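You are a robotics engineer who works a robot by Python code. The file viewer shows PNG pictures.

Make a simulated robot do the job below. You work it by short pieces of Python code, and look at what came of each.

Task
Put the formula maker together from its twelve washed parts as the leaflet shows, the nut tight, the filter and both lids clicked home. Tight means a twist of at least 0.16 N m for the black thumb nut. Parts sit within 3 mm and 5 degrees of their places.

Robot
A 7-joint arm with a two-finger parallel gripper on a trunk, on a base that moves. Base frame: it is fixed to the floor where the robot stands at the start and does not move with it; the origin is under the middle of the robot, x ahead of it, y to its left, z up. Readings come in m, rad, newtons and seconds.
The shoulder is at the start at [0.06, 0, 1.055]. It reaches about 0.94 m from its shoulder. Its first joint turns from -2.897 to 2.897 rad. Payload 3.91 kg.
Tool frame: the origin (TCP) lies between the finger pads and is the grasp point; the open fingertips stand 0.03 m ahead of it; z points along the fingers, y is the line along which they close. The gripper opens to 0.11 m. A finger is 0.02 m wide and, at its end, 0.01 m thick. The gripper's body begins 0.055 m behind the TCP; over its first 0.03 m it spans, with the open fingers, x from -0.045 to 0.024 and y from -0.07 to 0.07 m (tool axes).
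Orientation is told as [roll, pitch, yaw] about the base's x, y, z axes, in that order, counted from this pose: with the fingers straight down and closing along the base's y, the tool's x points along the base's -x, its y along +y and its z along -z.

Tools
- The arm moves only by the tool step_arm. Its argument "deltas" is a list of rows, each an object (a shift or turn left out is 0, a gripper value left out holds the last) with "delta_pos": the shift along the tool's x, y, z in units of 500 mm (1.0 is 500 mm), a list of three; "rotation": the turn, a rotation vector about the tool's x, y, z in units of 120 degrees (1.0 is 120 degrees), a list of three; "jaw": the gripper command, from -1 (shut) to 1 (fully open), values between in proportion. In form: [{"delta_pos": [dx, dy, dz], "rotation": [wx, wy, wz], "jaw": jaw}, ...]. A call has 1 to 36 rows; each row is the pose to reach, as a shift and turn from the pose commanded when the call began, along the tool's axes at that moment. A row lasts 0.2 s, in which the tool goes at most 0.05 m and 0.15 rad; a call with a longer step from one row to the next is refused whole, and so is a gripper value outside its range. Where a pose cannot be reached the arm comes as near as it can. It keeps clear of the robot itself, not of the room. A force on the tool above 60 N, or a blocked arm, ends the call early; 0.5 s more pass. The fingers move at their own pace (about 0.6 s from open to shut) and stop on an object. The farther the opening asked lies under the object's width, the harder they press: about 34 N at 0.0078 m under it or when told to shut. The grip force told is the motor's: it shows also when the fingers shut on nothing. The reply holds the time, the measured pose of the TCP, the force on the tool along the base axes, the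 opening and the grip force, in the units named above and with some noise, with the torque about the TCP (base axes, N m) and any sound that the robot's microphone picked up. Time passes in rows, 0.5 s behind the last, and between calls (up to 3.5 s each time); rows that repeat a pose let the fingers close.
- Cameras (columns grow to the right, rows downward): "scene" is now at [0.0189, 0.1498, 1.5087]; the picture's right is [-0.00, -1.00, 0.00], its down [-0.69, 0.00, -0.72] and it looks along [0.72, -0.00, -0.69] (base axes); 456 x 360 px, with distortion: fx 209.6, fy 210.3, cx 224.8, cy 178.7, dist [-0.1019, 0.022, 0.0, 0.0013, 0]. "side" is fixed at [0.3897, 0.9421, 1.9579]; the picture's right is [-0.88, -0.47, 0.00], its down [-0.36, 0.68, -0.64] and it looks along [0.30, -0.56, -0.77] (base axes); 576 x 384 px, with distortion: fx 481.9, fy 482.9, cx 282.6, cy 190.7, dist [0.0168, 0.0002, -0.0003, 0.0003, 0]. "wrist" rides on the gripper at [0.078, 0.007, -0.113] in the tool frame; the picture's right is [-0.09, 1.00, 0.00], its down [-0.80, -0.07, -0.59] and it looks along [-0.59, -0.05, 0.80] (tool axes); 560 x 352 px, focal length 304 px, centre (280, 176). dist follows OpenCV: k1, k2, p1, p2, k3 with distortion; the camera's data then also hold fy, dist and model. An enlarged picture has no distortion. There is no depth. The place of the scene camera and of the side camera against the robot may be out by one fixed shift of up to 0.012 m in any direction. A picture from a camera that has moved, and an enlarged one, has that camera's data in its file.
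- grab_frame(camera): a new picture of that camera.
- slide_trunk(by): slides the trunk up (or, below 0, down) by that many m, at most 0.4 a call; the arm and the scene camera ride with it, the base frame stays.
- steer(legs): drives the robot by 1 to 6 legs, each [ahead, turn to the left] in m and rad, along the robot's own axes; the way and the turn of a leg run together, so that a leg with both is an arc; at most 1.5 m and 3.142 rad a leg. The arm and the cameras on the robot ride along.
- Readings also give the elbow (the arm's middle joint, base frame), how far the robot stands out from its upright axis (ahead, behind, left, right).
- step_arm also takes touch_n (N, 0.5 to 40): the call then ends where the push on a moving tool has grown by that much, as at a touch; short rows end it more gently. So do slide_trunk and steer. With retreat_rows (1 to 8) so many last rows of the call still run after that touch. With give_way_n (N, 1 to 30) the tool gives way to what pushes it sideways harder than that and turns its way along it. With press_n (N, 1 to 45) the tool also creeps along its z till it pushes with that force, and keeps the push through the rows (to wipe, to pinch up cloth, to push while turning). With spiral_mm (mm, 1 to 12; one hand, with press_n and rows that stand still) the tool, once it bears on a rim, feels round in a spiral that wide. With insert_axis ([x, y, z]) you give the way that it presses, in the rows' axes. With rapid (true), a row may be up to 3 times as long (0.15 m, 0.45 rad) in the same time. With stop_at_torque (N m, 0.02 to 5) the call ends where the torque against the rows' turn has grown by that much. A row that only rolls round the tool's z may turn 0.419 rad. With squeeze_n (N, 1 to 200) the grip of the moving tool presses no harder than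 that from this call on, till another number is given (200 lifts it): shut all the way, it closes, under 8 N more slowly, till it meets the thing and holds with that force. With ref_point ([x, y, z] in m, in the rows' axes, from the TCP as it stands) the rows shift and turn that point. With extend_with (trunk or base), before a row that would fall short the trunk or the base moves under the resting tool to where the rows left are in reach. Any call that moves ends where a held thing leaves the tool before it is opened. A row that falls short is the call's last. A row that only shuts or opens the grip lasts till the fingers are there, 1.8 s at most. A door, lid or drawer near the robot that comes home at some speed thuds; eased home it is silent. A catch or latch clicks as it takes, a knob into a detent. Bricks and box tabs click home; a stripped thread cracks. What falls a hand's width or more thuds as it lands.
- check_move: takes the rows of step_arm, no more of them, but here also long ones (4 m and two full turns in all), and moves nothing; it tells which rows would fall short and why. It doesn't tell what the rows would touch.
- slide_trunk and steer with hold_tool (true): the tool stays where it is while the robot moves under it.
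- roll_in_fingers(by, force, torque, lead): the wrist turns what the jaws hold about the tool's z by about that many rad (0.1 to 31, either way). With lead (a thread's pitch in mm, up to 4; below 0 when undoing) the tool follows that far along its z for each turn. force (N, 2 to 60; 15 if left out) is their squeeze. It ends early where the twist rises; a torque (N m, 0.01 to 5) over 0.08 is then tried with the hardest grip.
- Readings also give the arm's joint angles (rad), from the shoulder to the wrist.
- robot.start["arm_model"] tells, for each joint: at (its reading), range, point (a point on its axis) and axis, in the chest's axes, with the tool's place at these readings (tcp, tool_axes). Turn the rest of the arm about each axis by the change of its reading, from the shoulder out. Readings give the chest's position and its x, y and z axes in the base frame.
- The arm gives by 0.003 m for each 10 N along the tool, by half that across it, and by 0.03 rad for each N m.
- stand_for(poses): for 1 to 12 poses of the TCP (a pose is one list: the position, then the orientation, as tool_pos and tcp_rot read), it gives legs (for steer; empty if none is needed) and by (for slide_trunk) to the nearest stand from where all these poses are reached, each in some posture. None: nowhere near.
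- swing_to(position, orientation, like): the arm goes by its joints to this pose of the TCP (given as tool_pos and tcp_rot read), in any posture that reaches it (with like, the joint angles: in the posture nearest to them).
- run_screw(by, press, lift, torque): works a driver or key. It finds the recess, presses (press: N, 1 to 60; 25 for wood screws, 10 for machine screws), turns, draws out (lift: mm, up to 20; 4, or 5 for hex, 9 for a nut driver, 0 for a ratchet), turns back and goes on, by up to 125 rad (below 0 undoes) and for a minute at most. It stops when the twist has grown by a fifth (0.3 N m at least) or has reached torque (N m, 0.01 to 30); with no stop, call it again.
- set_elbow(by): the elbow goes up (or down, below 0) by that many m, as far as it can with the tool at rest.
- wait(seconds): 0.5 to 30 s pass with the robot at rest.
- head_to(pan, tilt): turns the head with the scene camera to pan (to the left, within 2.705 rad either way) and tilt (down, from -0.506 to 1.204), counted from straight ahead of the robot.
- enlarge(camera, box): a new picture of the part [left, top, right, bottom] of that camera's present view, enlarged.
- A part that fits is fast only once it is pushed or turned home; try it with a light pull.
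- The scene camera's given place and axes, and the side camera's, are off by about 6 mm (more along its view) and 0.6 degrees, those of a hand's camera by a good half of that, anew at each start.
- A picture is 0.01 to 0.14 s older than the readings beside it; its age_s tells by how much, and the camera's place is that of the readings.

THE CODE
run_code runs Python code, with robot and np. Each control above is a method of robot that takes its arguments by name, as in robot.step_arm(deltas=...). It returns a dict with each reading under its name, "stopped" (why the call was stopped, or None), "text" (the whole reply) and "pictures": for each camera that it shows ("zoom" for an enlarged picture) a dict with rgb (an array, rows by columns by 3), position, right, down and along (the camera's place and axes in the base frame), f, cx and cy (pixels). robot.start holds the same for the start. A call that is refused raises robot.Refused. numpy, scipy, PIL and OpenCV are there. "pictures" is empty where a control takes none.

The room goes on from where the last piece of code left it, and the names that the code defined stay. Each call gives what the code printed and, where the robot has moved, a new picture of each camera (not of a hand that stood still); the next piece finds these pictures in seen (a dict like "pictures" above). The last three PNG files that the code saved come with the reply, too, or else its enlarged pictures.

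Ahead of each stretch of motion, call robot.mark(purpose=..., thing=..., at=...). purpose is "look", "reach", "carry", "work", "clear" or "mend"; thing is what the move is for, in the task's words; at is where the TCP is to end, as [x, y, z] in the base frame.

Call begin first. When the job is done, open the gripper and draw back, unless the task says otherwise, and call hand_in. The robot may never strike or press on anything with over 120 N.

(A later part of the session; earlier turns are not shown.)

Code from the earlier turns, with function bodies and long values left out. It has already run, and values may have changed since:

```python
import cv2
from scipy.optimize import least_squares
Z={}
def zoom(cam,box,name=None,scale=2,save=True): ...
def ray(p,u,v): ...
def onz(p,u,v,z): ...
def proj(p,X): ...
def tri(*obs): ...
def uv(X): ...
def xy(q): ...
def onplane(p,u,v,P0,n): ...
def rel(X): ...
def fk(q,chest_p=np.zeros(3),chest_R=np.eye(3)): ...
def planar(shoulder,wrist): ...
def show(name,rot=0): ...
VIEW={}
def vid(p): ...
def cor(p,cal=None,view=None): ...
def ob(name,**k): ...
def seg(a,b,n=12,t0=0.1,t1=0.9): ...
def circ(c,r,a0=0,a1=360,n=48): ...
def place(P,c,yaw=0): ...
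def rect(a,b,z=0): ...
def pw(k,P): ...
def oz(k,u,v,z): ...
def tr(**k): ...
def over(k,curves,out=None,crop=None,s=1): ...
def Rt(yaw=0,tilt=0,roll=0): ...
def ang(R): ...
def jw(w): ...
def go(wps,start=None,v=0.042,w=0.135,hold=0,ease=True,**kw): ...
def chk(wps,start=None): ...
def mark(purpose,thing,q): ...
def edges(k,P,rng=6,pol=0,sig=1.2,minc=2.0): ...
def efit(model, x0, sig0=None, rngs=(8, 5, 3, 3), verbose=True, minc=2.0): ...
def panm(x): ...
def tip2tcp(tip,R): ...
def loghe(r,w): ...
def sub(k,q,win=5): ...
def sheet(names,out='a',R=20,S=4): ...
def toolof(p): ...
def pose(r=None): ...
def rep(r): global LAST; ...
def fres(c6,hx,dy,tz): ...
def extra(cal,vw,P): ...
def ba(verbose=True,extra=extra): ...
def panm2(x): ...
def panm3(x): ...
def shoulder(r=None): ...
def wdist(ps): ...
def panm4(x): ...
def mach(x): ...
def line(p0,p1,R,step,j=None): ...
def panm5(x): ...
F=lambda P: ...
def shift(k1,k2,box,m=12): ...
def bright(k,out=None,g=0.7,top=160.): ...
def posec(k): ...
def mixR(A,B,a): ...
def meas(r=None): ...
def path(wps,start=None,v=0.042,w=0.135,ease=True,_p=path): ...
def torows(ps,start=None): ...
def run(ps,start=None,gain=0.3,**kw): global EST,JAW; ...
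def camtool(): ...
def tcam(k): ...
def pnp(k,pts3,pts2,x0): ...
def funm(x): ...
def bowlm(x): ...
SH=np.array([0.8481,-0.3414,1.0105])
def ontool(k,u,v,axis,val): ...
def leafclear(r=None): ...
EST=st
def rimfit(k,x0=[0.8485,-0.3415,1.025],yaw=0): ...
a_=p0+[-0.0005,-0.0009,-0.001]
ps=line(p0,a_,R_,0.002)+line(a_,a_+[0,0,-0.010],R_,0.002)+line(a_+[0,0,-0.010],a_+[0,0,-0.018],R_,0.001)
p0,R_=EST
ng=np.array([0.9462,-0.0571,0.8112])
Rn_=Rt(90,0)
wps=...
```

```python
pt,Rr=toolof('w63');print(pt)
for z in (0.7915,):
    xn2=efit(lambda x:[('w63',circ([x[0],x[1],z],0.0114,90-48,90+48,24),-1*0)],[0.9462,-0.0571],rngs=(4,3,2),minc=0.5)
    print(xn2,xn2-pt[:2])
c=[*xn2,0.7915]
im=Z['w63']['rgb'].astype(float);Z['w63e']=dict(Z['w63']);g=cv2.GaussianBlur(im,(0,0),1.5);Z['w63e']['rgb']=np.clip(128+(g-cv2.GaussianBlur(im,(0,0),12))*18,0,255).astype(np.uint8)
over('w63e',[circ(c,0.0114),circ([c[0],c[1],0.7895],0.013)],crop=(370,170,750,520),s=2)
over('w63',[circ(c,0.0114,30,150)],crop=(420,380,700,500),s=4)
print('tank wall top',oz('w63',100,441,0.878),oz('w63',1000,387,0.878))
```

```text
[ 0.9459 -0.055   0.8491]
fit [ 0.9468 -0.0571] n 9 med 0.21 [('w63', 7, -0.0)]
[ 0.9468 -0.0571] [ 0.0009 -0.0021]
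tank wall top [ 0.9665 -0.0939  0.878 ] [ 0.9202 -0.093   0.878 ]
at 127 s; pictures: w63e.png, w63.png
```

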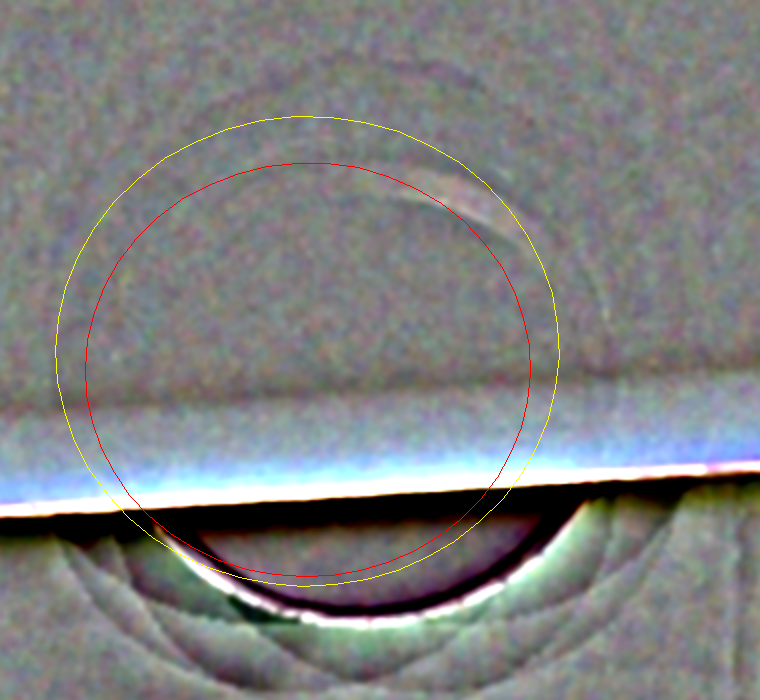

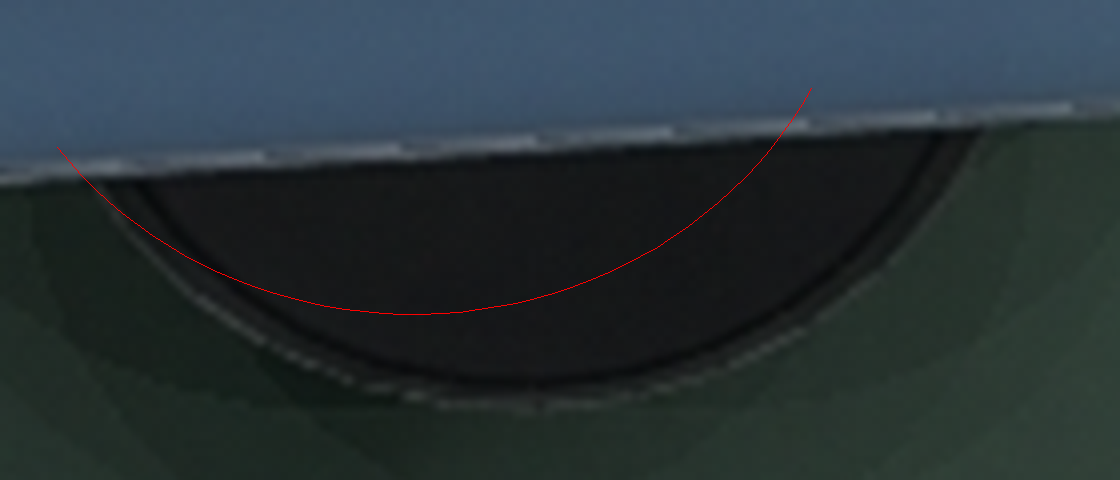

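```python
def circfit(P,r=None):
    P=np.asarray(P)[:,:2];s=least_squares(lambda x:np.linalg.norm(P-x[:2],axis=1)-(x[2] if r is None else r),[*P.mean(0)+1e-3,0.01]);return s.x,np.round(s.fun*1000,2)
pts=[(420+a/4,380+b/4) for a,b in [(140,182),(200,255),(300,325),(410,367),(530,383),(650,367),(760,322),(870,232),(938,135)]]
for z in (0.7905,0.7915,0.7925):
    P=[oz('w63',*q,z) for q in pts];s=least_squares(lambda x:np.linalg.norm(np.array(P)[:,:2]-x[:2],axis=1)-x[2],[0.945,-0.056,0.0114]);print(z,s.x,s.x[:2]-pt[:2])
print(oz('w55',630,315,0.7915),oz('w55',826,372,0.7915))
over('d14',[circ([0.9461,-0.0571,0.7915],0.0114)]+[ (pt+Rr@np.array(q))[None] for q in [(0.0095,0.021,0.03),(-0.0095,0.021,0.03),(0.0095,-0.021,0.03),(-0.0095,-0.021,0.03)]],crop=(330,440,620,620),s=4)
```

```text
0.7905 [ 0.944  -0.0545  0.0117] [-0.0019  0.0005]
0.7915 [ 0.944  -0.0549  0.0116] [-0.0019  0.    ]
0.7925 [ 0.944  -0.0554  0.0115] [-0.0019 -0.0004]
[ 0.9452 -0.0683  0.7915] [ 0.9469 -0.0456  0.7915]
at 127 s; pictures: d14.png
```

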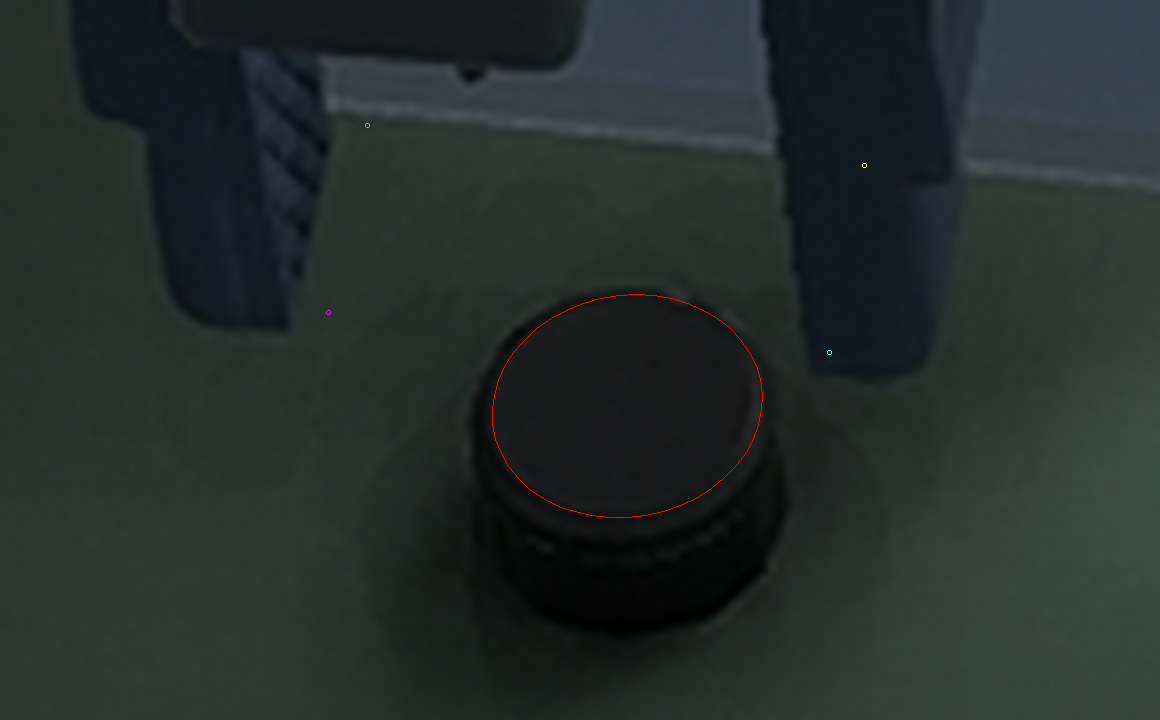

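```python
p0,R_=EST
ng=p0+[-0.0019,-0.0007,-0.0365]
mark('reach','black thumb nut',ng)
ps=path([(ng+[0,0,0.016],Rn_,0.036),(ng,Rn_)],v=0.015);ps+=[ps[-1],(ng,Rn_,-1.0)]
r=run(ps,squeeze_n=20);print(leafclear())
if 0.021<r['opening']<0.028:
    h=np.array([SH[0],SH[1],1.054])
    mark('carry','black thumb nut',[SH[0],SH[1],1.044])
    wps=[([0.945,-0.054,0.87],Rn_),([0.944,-0.062,0.97],Rn_),([0.925,-0.15,1.07],Rn_),([0.880,-0.285,1.095],Rn_),([0.852,-0.336,1.085],Rn_),(h,Rn_)]
    chk(wps)
    r=go(wps,hold=1)
    zoom('wrist',[150,20,430,220],'w64');zoom('wrist',[235,85,335,175],'w65',save=False);bright('w65',top=110.);zoom('side',[250,90,300,135],'d15',save=False);bright('d15')
```

```text
t 128.5 uv [ 0.9451 -0.0551  0.8125] (read [ 0.945  -0.0538  0.8125] ) yaw/tilt/roll [90.08  0.07 -0.17] F [-0.7  0.7  1.4] T [ 0.02 -0.01  0.03] open 0.0249 18.1
  q [0.182, 1.278, 0.328, 1.143, -0.452, 0.785, -1.325] elb [ 0.676  -0.1041  1.2417] trunk [-0.61, 0.0]  
  > mean force: [-0.09, 0.02, 0.18]
  > joints allow a turn about the tool's z of: [5.061, -1.92]
  meas-cmd [ 0.8  1.1 -0.8] [ 0.07  0.08 -0.12]
0.073
15 every row is in reach
rows 16
t 132.1 uv [ 0.8472 -0.3414  1.0535] (read [ 0.8464 -0.342   1.054 ] ) yaw/tilt/roll [90.09 -0.08 -0.17] F [0.  0.3 0.2] T [-0.02 -0.01 -0.01] open 0.0249 18.3
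  q [0.75, 0.826, 0.433, 1.326, -0.36, 1.065, -1.838] elb [ 0.5378 -0.2451  1.3972] trunk [-0.61, 0.0]  
  > joints allow a turn about the tool's z of: [5.585, -1.396]
  meas-cmd [-1.3 -0.3 -0.2] [ 0.08 -0.02 -0.12]
at 132 s; pictures: scene, wrist, side, w64.png, w65.png, d15.png
```

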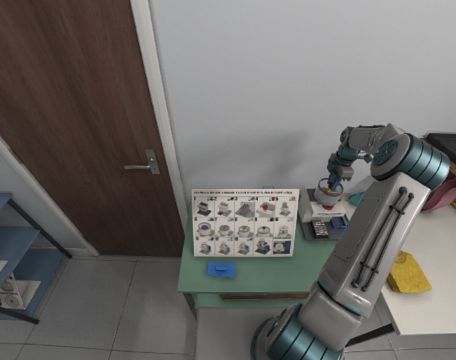

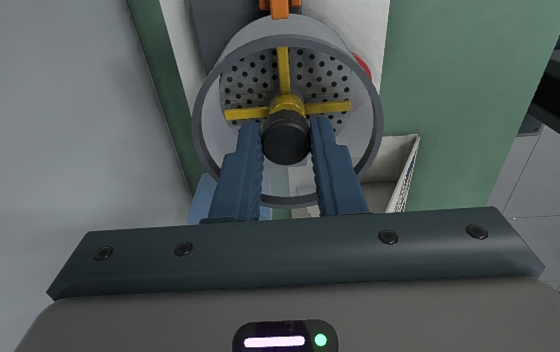

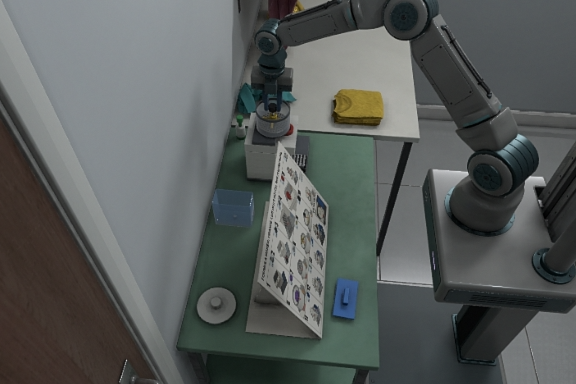

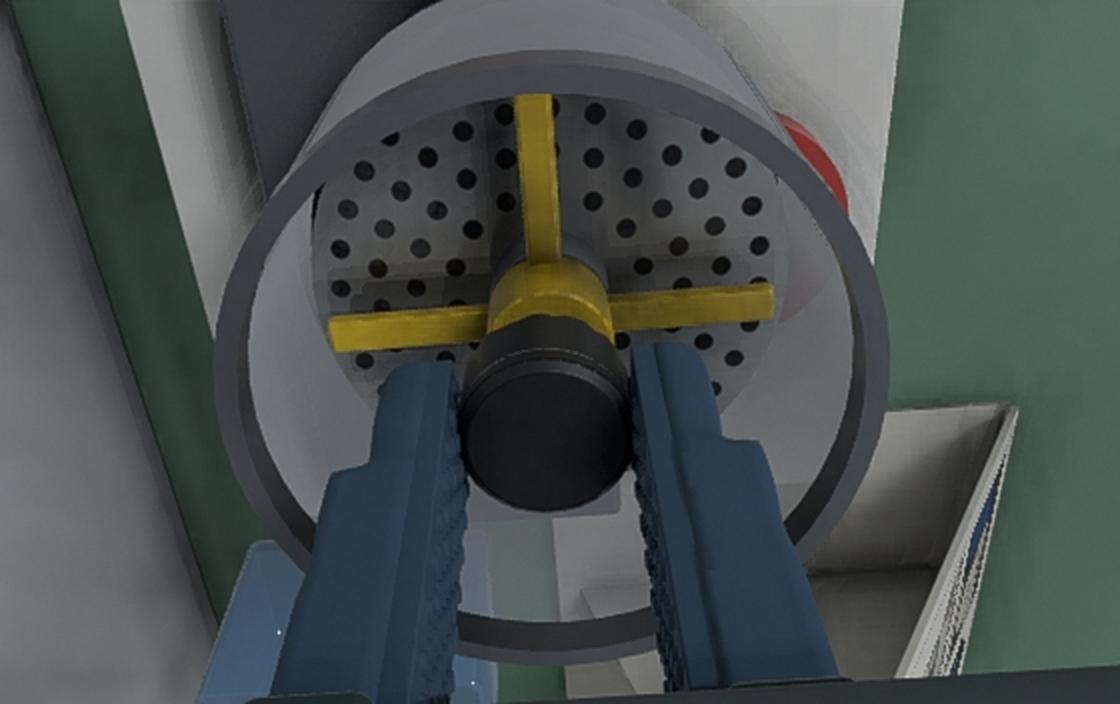

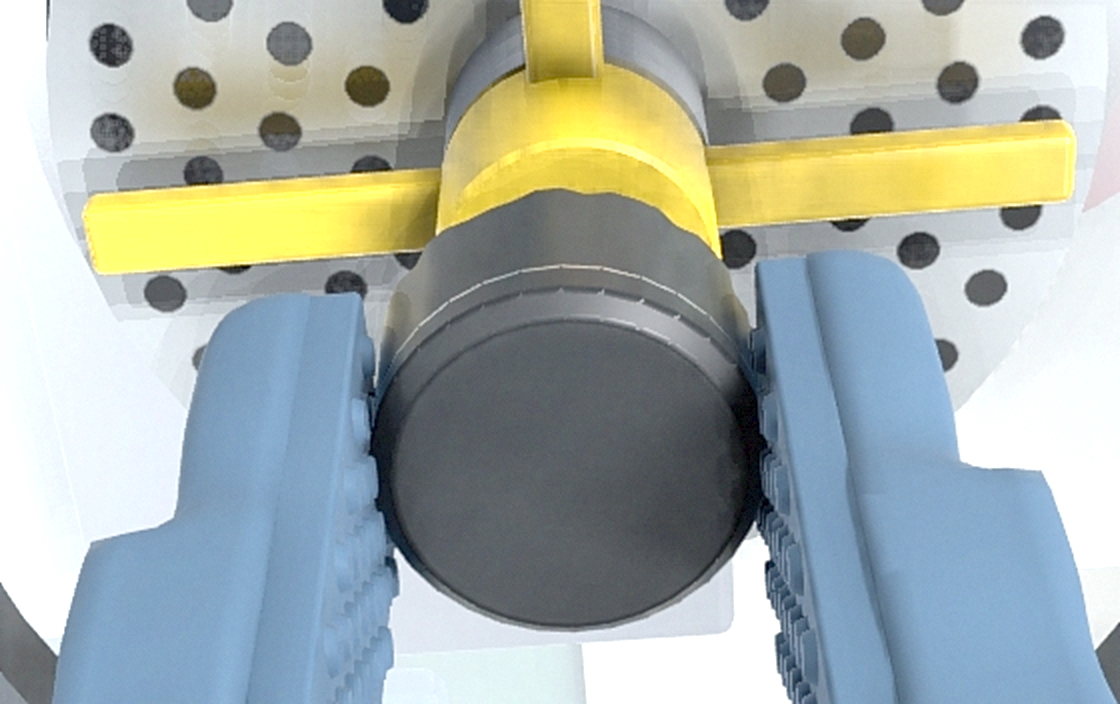

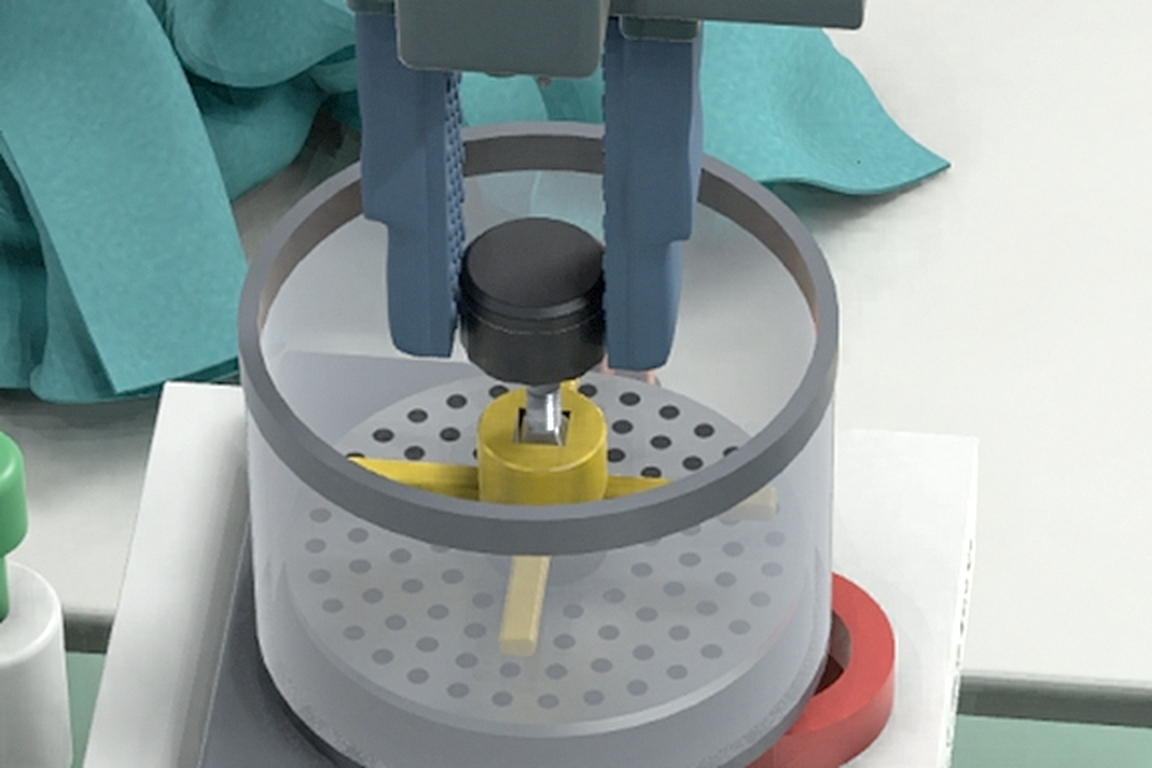

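```python
Z['w65b']=dict(Z['w65']);Z['w65b']['rgb']=np.clip(255*(Z['w65']['rgb']/110.)**0.7,0,255).astype(np.uint8)
pt,Rr=toolof('w64')
# rim in side view, then shift the wrist view so that its rim agrees
xr=efit(lambda x:[('d15',circ([x[0],x[1],1.025],0.0506,-30,20,10)),('d15',circ([x[0],x[1],1.025],0.0506,160,220,14)),('d15',circ([x[0],x[1],1.025],0.0471,-30,215,60))],[0.8485,-0.3411],rngs=(8,4,3))
xr3=rimfit('w64',yaw=90)
print('view shift',np.r_[xr,1.025]-xr3)
v=vid(Z['w64']);Rc=np.stack([Z['w64']['right'],Z['w64']['down'],Z['w64']['along']],1)
VIEW[v]=np.r_[Rc.T@xy(np.r_[xr,1.025]-xr3),0,0,0]
st=posec('w64');print('tool',st[0])
xn3=efit(lambda x:[('w65b',circ(x[:3],x[3],0,360,48))],[*(st[0]+[0,0,-0.0205]),0.0114],sig0=[1,1,1e-6,1],rngs=(10,5,3),minc=1)
print('nut',tr(w65=tuple(pw('w65',xn3[:3])),d15=(535,262)))
print('hub top side',oz('d15',542,428,1.0),'stud side',oz('d15',544,388,1.0105))
print('arms wrist',(oz('w65',88,240,0.988)+oz('w65',1075,164,0.988))/2)
print('hub',tr(w64=tuple(pw('w64',np.array([0.848,-0.3412,1.0]))),d15=(542,428)))
cur=[circ(xn3[:3],xn3[3]),circ([0.848,-0.3412,1.0],0.0105),circ([0.848,-0.3412,0.984],0.011),circ([0.848,-0.3412,1.0105],0.003)]
over('w65b',cur);Z['d15b']=dict(Z['d15']);Z['d15b']['rgb']=np.clip(255*(Z['d15']['rgb']/160.)**0.7,0,255).astype(np.uint8);over('d15b',cur,crop=(420,190,680,520),s=3)
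```

```text
fit [ 0.8483 -0.3413] n 77 med 0.27 [('d15', 7, 0.8), ('d15', 12, 0.4), ('d15', 56, 0.3)]
fit [ 0.8469 -0.3402  1.0243] n 72 med 0.25 [('w64', 35, 0.0), ('w64', 15, -0.0), ('w64', 12, -0.3), ('w64', 7, 0.2)]
view shift [ 0.0014 -0.0011  0.0007]
tool [ 0.8486 -0.3425  1.0542]
fit [ 0.8488 -0.3423  1.0337  0.0116] n 42 med 0.47 [('w65b', 38, 0.0)]
nut (array([ 0.8488, -0.3431,  1.035 ]), [0.0, 0.0])
hub top side [ 0.8479 -0.3413  1.    ] stud side [ 0.8472 -0.3396  1.0105]
arms wrist [ 0.8479 -0.3406  0.988 ]
hub (array([ 0.8479, -0.3412,  1.    ]), [0.0001, 0.0001])
at 132 s; pictures: w65b.png, d15b.png
```

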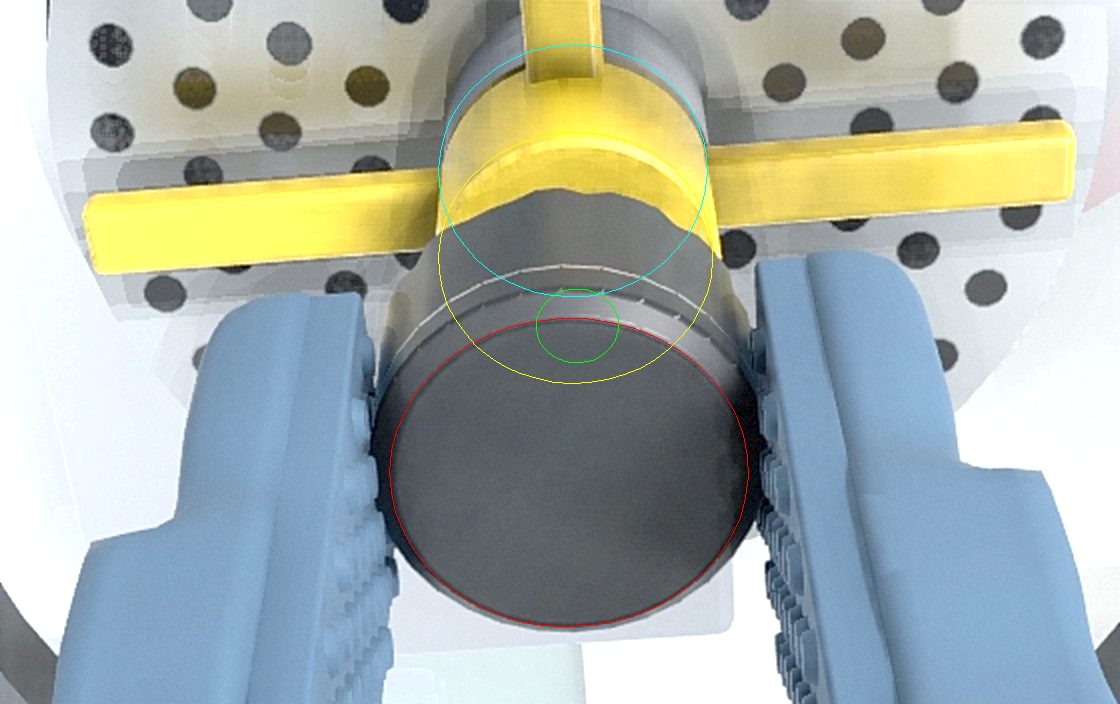

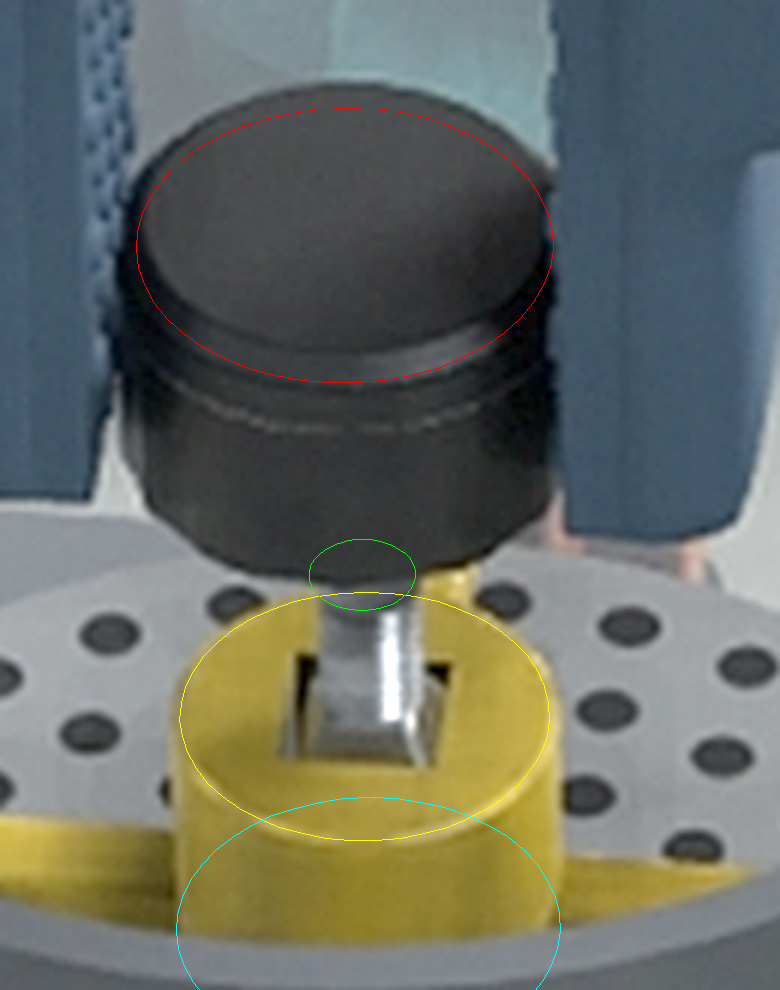

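```python
p0,R_=EST
Rn2=Rt(ang(R_)[0],0.03,0.05)
a_=p0+[-0.0012,0.0019,-0.003]
ps=line(p0,a_,Rn2,0.003)+line(a_,a_+[0,0,-0.004],Rn2,0.002)+line(a_+[0,0,-0.004],a_+[0,0,-0.013],Rn2,0.001)
r=run(ps,touch_n=3)
zoom('wrist',[150,20,430,220],'w66',save=False);zoom('wrist',[235,85,335,175],'w67',save=False);bright('w67',top=110.);zoom('side',[250,90,300,135],'d16',save=False);bright('d16')
```

```text
t 135.1 uv [ 0.8461 -0.341   1.0406] (read [ 0.8452 -0.3397  1.0416] ) yaw/tilt/roll [90.09 -0.11 -0.07] F [-0.9  0.5  0.5] T [-0.02  0.01 -0.02] open 0.0249 18.1
  q [0.747, 0.836, 0.428, 1.347, -0.365, 1.035, -1.829] elb [ 0.5427 -0.2432  1.394 ] trunk [-0.61, 0.0] STOP: stopped in row 12: the force on the tool changed by as much as was asked; the commanded pose now lies on the row's line, as far along as the tool got
  > joints allow a turn about the tool's z of: [5.585, -1.396]
  > stopped in row 12: the force on the tool changed by as much as was asked; the commanded pose now lies on the row's line, as far along as the tool got
at 135 s; pictures: scene, wrist, side, w67.png, d16.png
```

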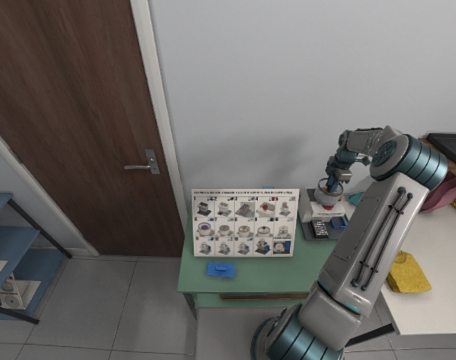

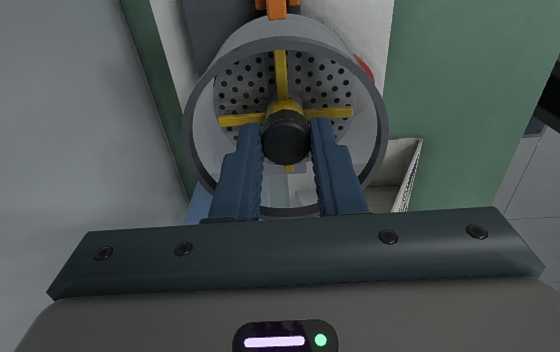

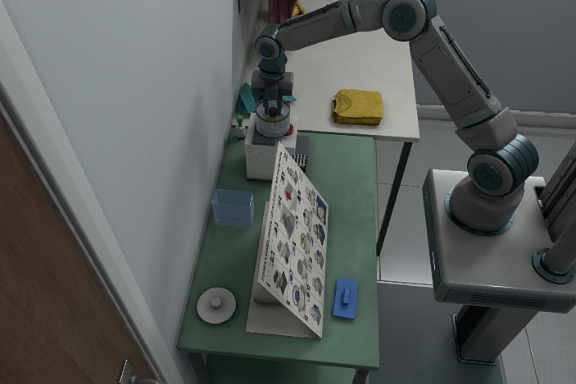

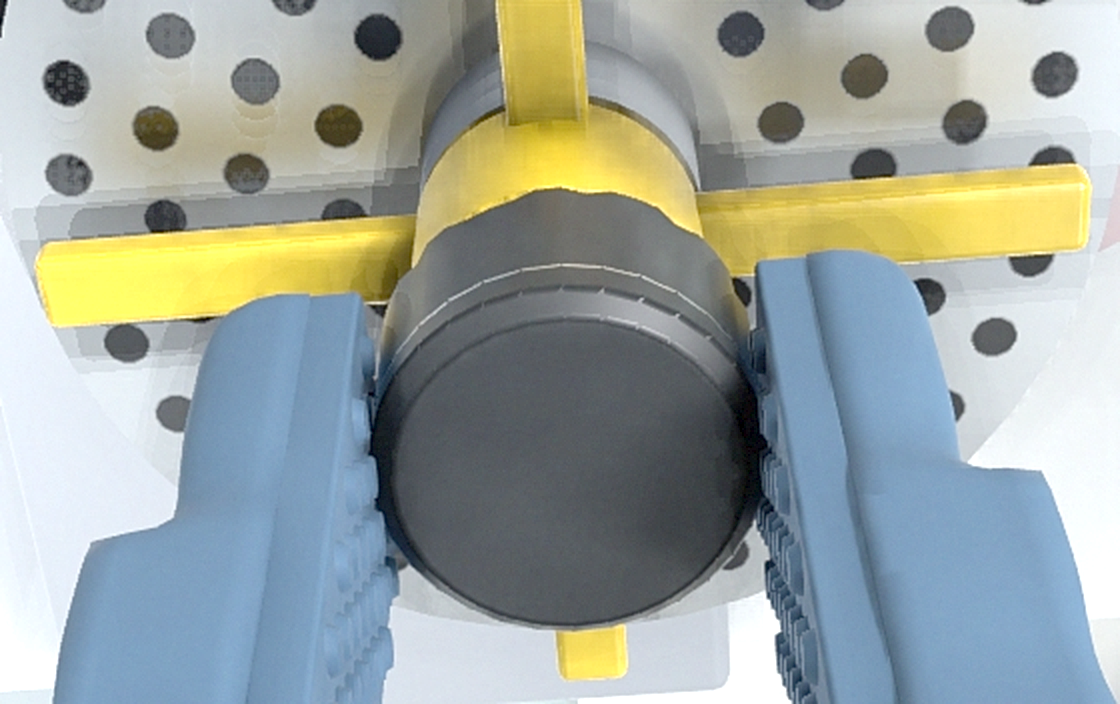

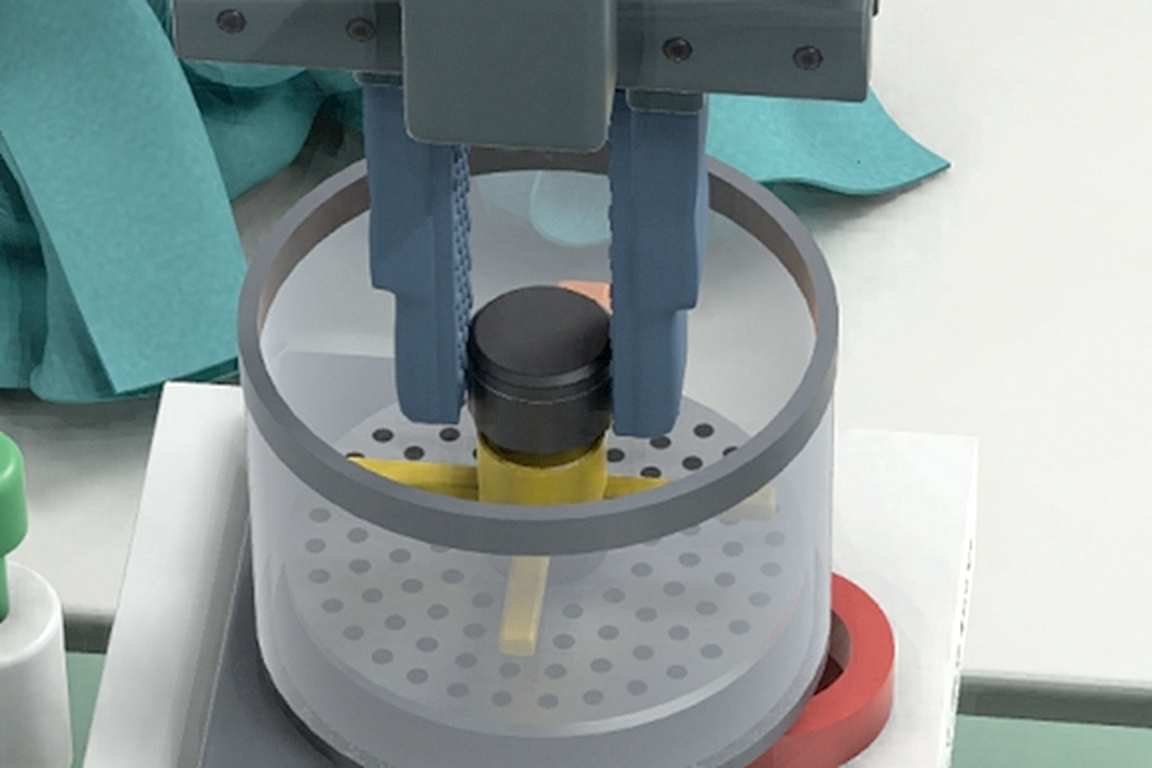

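```python
p0,R_=EST
mark('work','black thumb nut',p0+[0,0,-0.007])
angs=np.r_[0.15,0.45,np.arange(0.85,4.3,0.4),4.35,4.5]
rows=[{'delta_pos':[0,0,0],'rotation':[0,0,float(a/np.radians(120))],'jaw':-1} for a in angs]
off=R_.T@np.array([0.0002,-0.0005,0])
try:
    r=rep(robot.step_arm(deltas=rows,press_n=3,stop_at_torque=0.12,ref_point=off.tolist()))
except robot.Refused as e: print('refused',e)
EST=meas()
zoom('wrist',[235,85,335,175],'w68',save=False);bright('w68',top=110.);zoom('side',[250,90,300,135],'d17',save=False);bright('d17')
```

```text
t 138.4 uv [ 0.8463 -0.3424  1.0401] (read [ 0.8454 -0.3407  1.0399] ) yaw/tilt/roll [-167.7     0.14    0.14] F [-1.3 -3.8  2.8] T [-0.02 -0.    0.03] open 0.0249 18.6
  q [0.143, 0.88, -0.607, 1.346, 0.518, 1.077, 2.103] elb [ 0.6111 -0.1143  1.3845] trunk [-0.61, 0.0]  
  > joints allow a turn about the tool's z of: [1.047, -5.934]
at 138 s; pictures: scene, wrist, side, w68.png, d17.png
```

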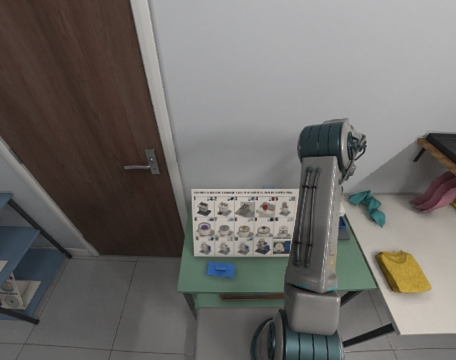

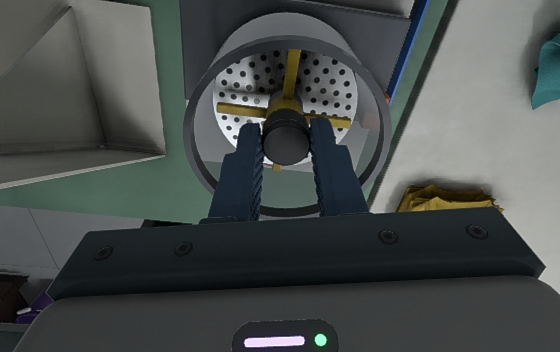

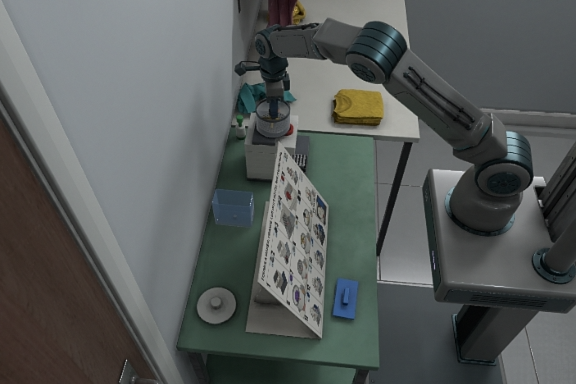

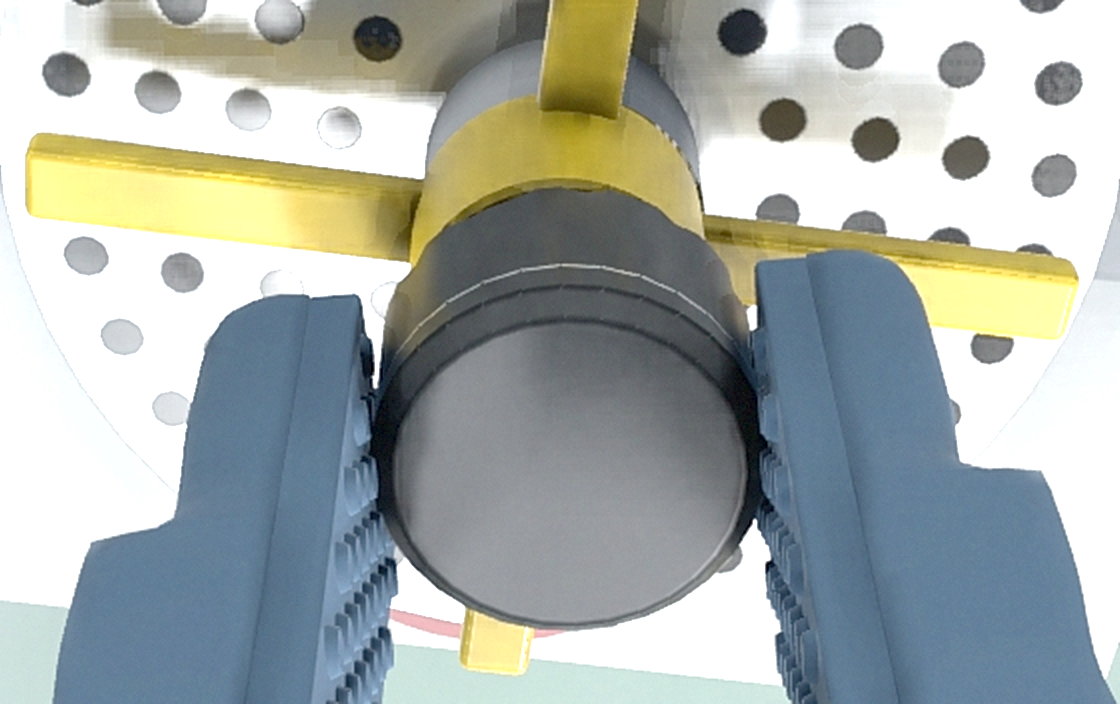

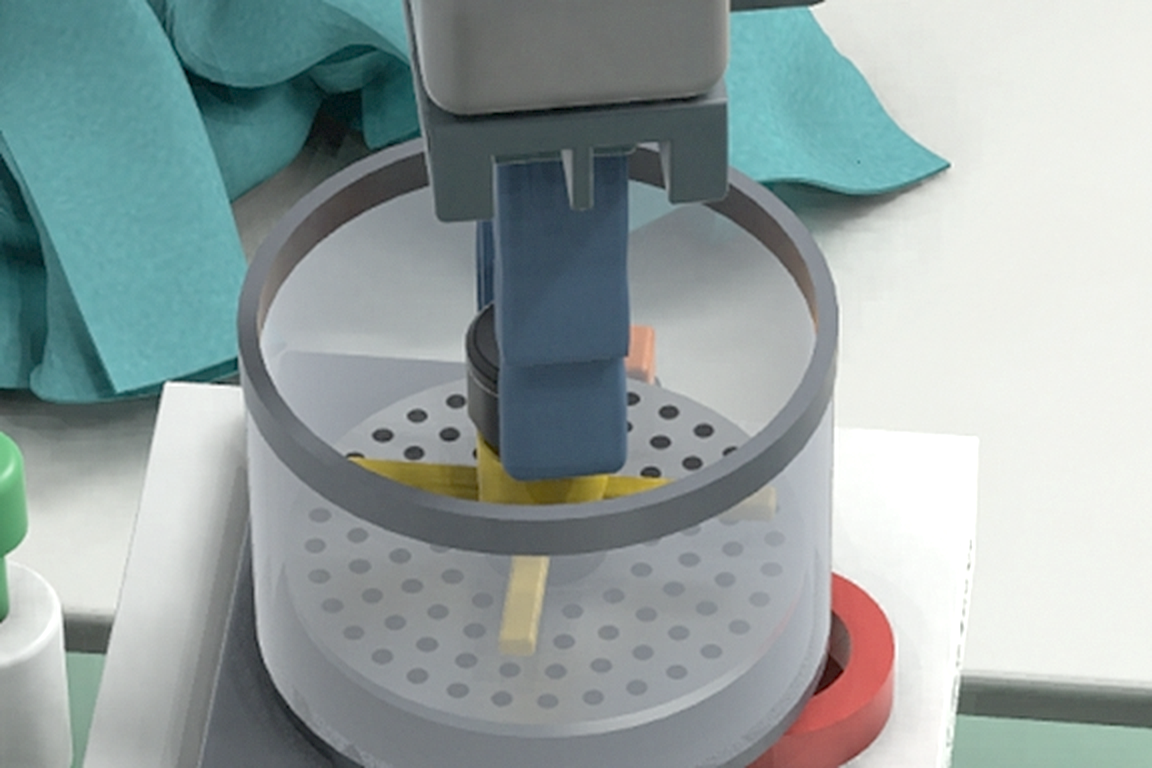

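```python
zoom('side',[250,90,300,135],'s_n0',save=False)
mark('work','black thumb nut',(0.846,-0.3415,1.034))
r=robot.roll_in_fingers(by=31,force=15,torque=0.22,lead=1.0)
rep(r);EST=meas()
zoom('side',[250,90,300,135],'s_n1')
zoom('wrist',[180,90,400,260],'w_n1')
```

```text
t 203.1 uv [ 0.8467 -0.3429  1.037 ] (read [ 0.8466 -0.34    1.0369] ) yaw/tilt/roll [152.22   0.17  -0.64] F [-0.2 -1.   0.5] T [ 0.01  0.02 -0.01] open 0.0389 0.1
  q [0.08, 0.934, -0.744, 1.339, 0.663, 1.124, 2.717] elb [ 0.6237 -0.1021  1.3666] trunk [-0.61, 0.0]  
  > mean force: [0.06, -0.09, -0.09]
  > fingers rolled: 19.548
  > strokes: 7
at 203 s; pictures: scene, wrist, side, s_n1.png, w_n1.png
```

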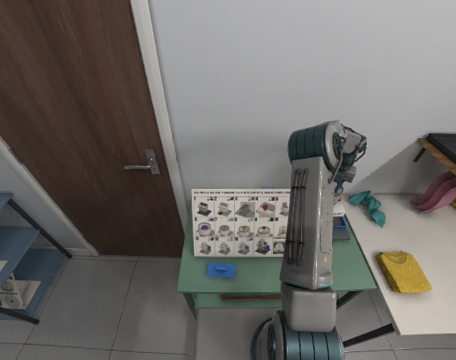

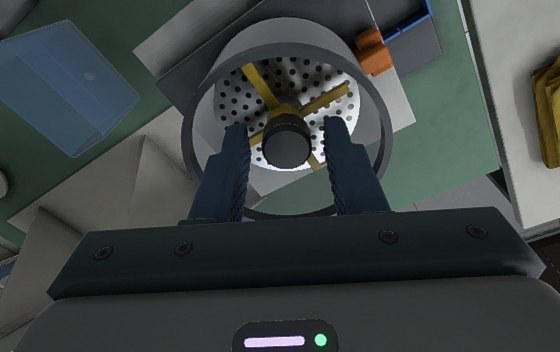

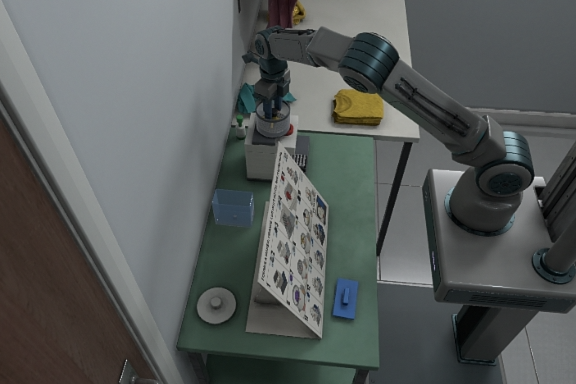

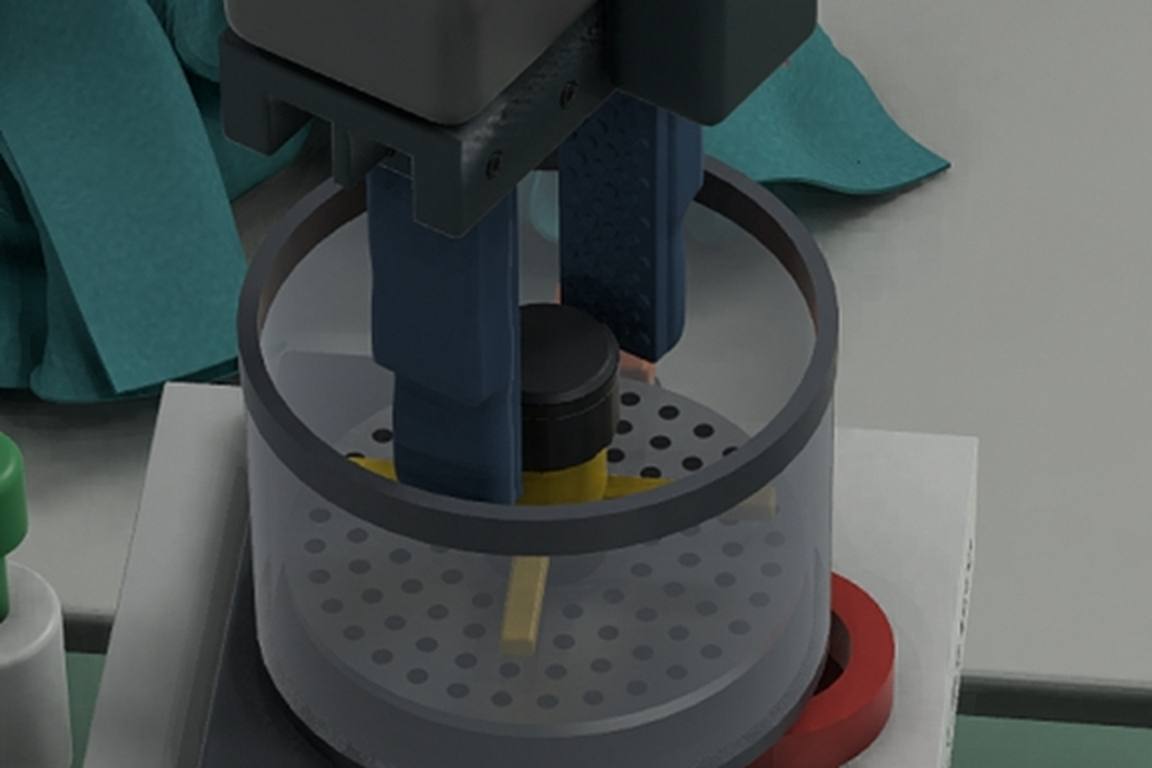

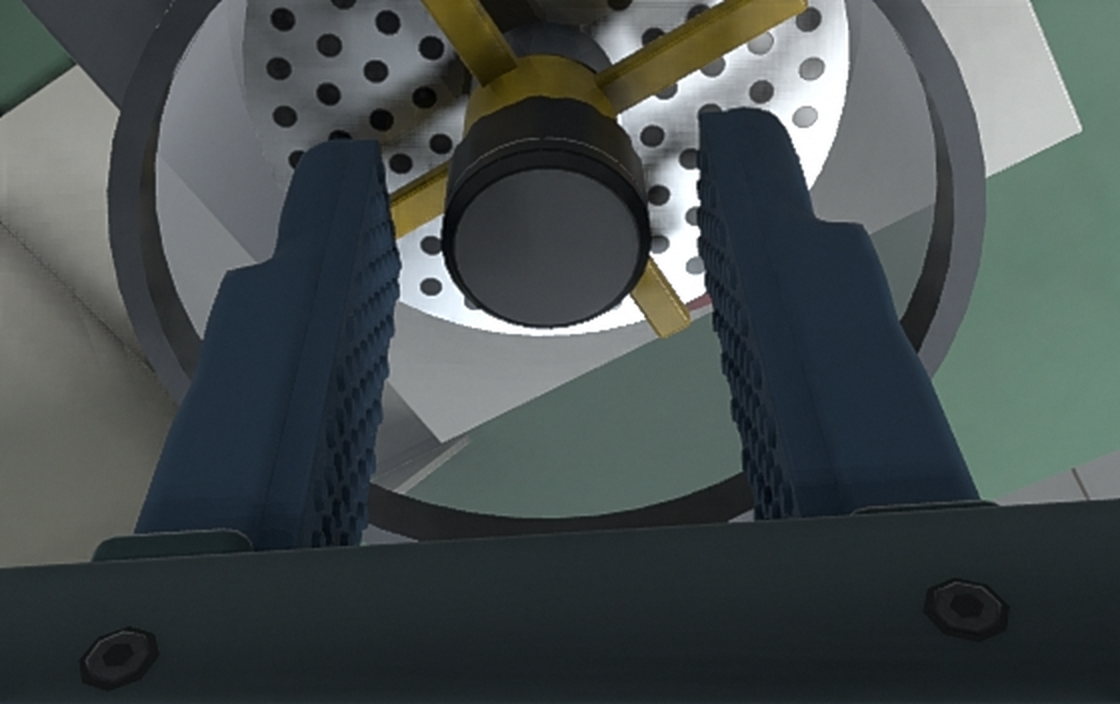

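```python
print(r['text']);print({k:v for k,v in r.items() if k not in('text','pictures')})
bright('s_n0',top=110.);bright('s_n1',top=110.);bright('w_n1',top=110.)
```

```text
t: 203.1
tool_pos: [0.9123, 0.0051, 1.0369]
tcp_rot: [-0.012, -0.003, 3.041]
ft_force: [0.2, -1.0, 0.5]
mean force: [0.06, -0.09, -0.09]
ft_torque: [0.0, 0.02, -0.01]
opening: 0.0389
grasp_force: 0.1
joint angles: [0.08, 0.934, -0.744, 1.339, 0.663, 1.124, 2.717]
elbow: [0.6161, 0.1411, 1.3666]
trunk travel left (down, up): [-0.61, 0.0]
robot x, y, heading: [0.2476, 0.0522, 0.383]
stands out: [0.692, 0.25, 0.258, 0.359]
chest position: [0.2455, 0.0473, 1.1639]
chest axes: [[0.9262, 0.3772, -0.0001], [-0.3772, 0.9262, 0.0], [0.0001, 0.0, 1.0]]
head pan, tilt: [-0.003, 0.761]
fingers rolled: 19.548
strokes: 7
{'stopped': None, 't': 203.1, 'tool_pos': [0.9123, 0.0051, 1.0369], 'tcp_rot': [-0.012, -0.003, 3.041], 'ft_force': [0.2, -1.0, 0.5], 'mean force': [0.06, -0.09, -0.09], 'ft_torque': [0.0, 0.02, -0.01], 'opening': 0.0389, 'grasp_force': 0.1, 'joint angles': [0.08, 0.934, -0.744, 1.339, 0.663, 1.124, 2.717], 'elbow': [0.6161, 0.1411, 1.3666], 'trunk travel left (down, up)': [-0.61, 0.0], 'robot x, y, heading': [0.2476, 0.0522, 0.383], 'stands out': [0.692, 0.25, 0.258, 0.359], 'chest position': [0.2455, 0.0473, 1.1639], 'chest axes': [[0.9262, 0.3772, -0.0001], [-0.3772, 0.9262, 0.0], [0.0001, 0.0, 1.0]], 'head pan, tilt': [-0.003, 0.761], 'fingers rolled': 19.548, 'strokes': 7}
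at 203 s; pictures: s_n0.png, s_n1.png, w_n1.png
```

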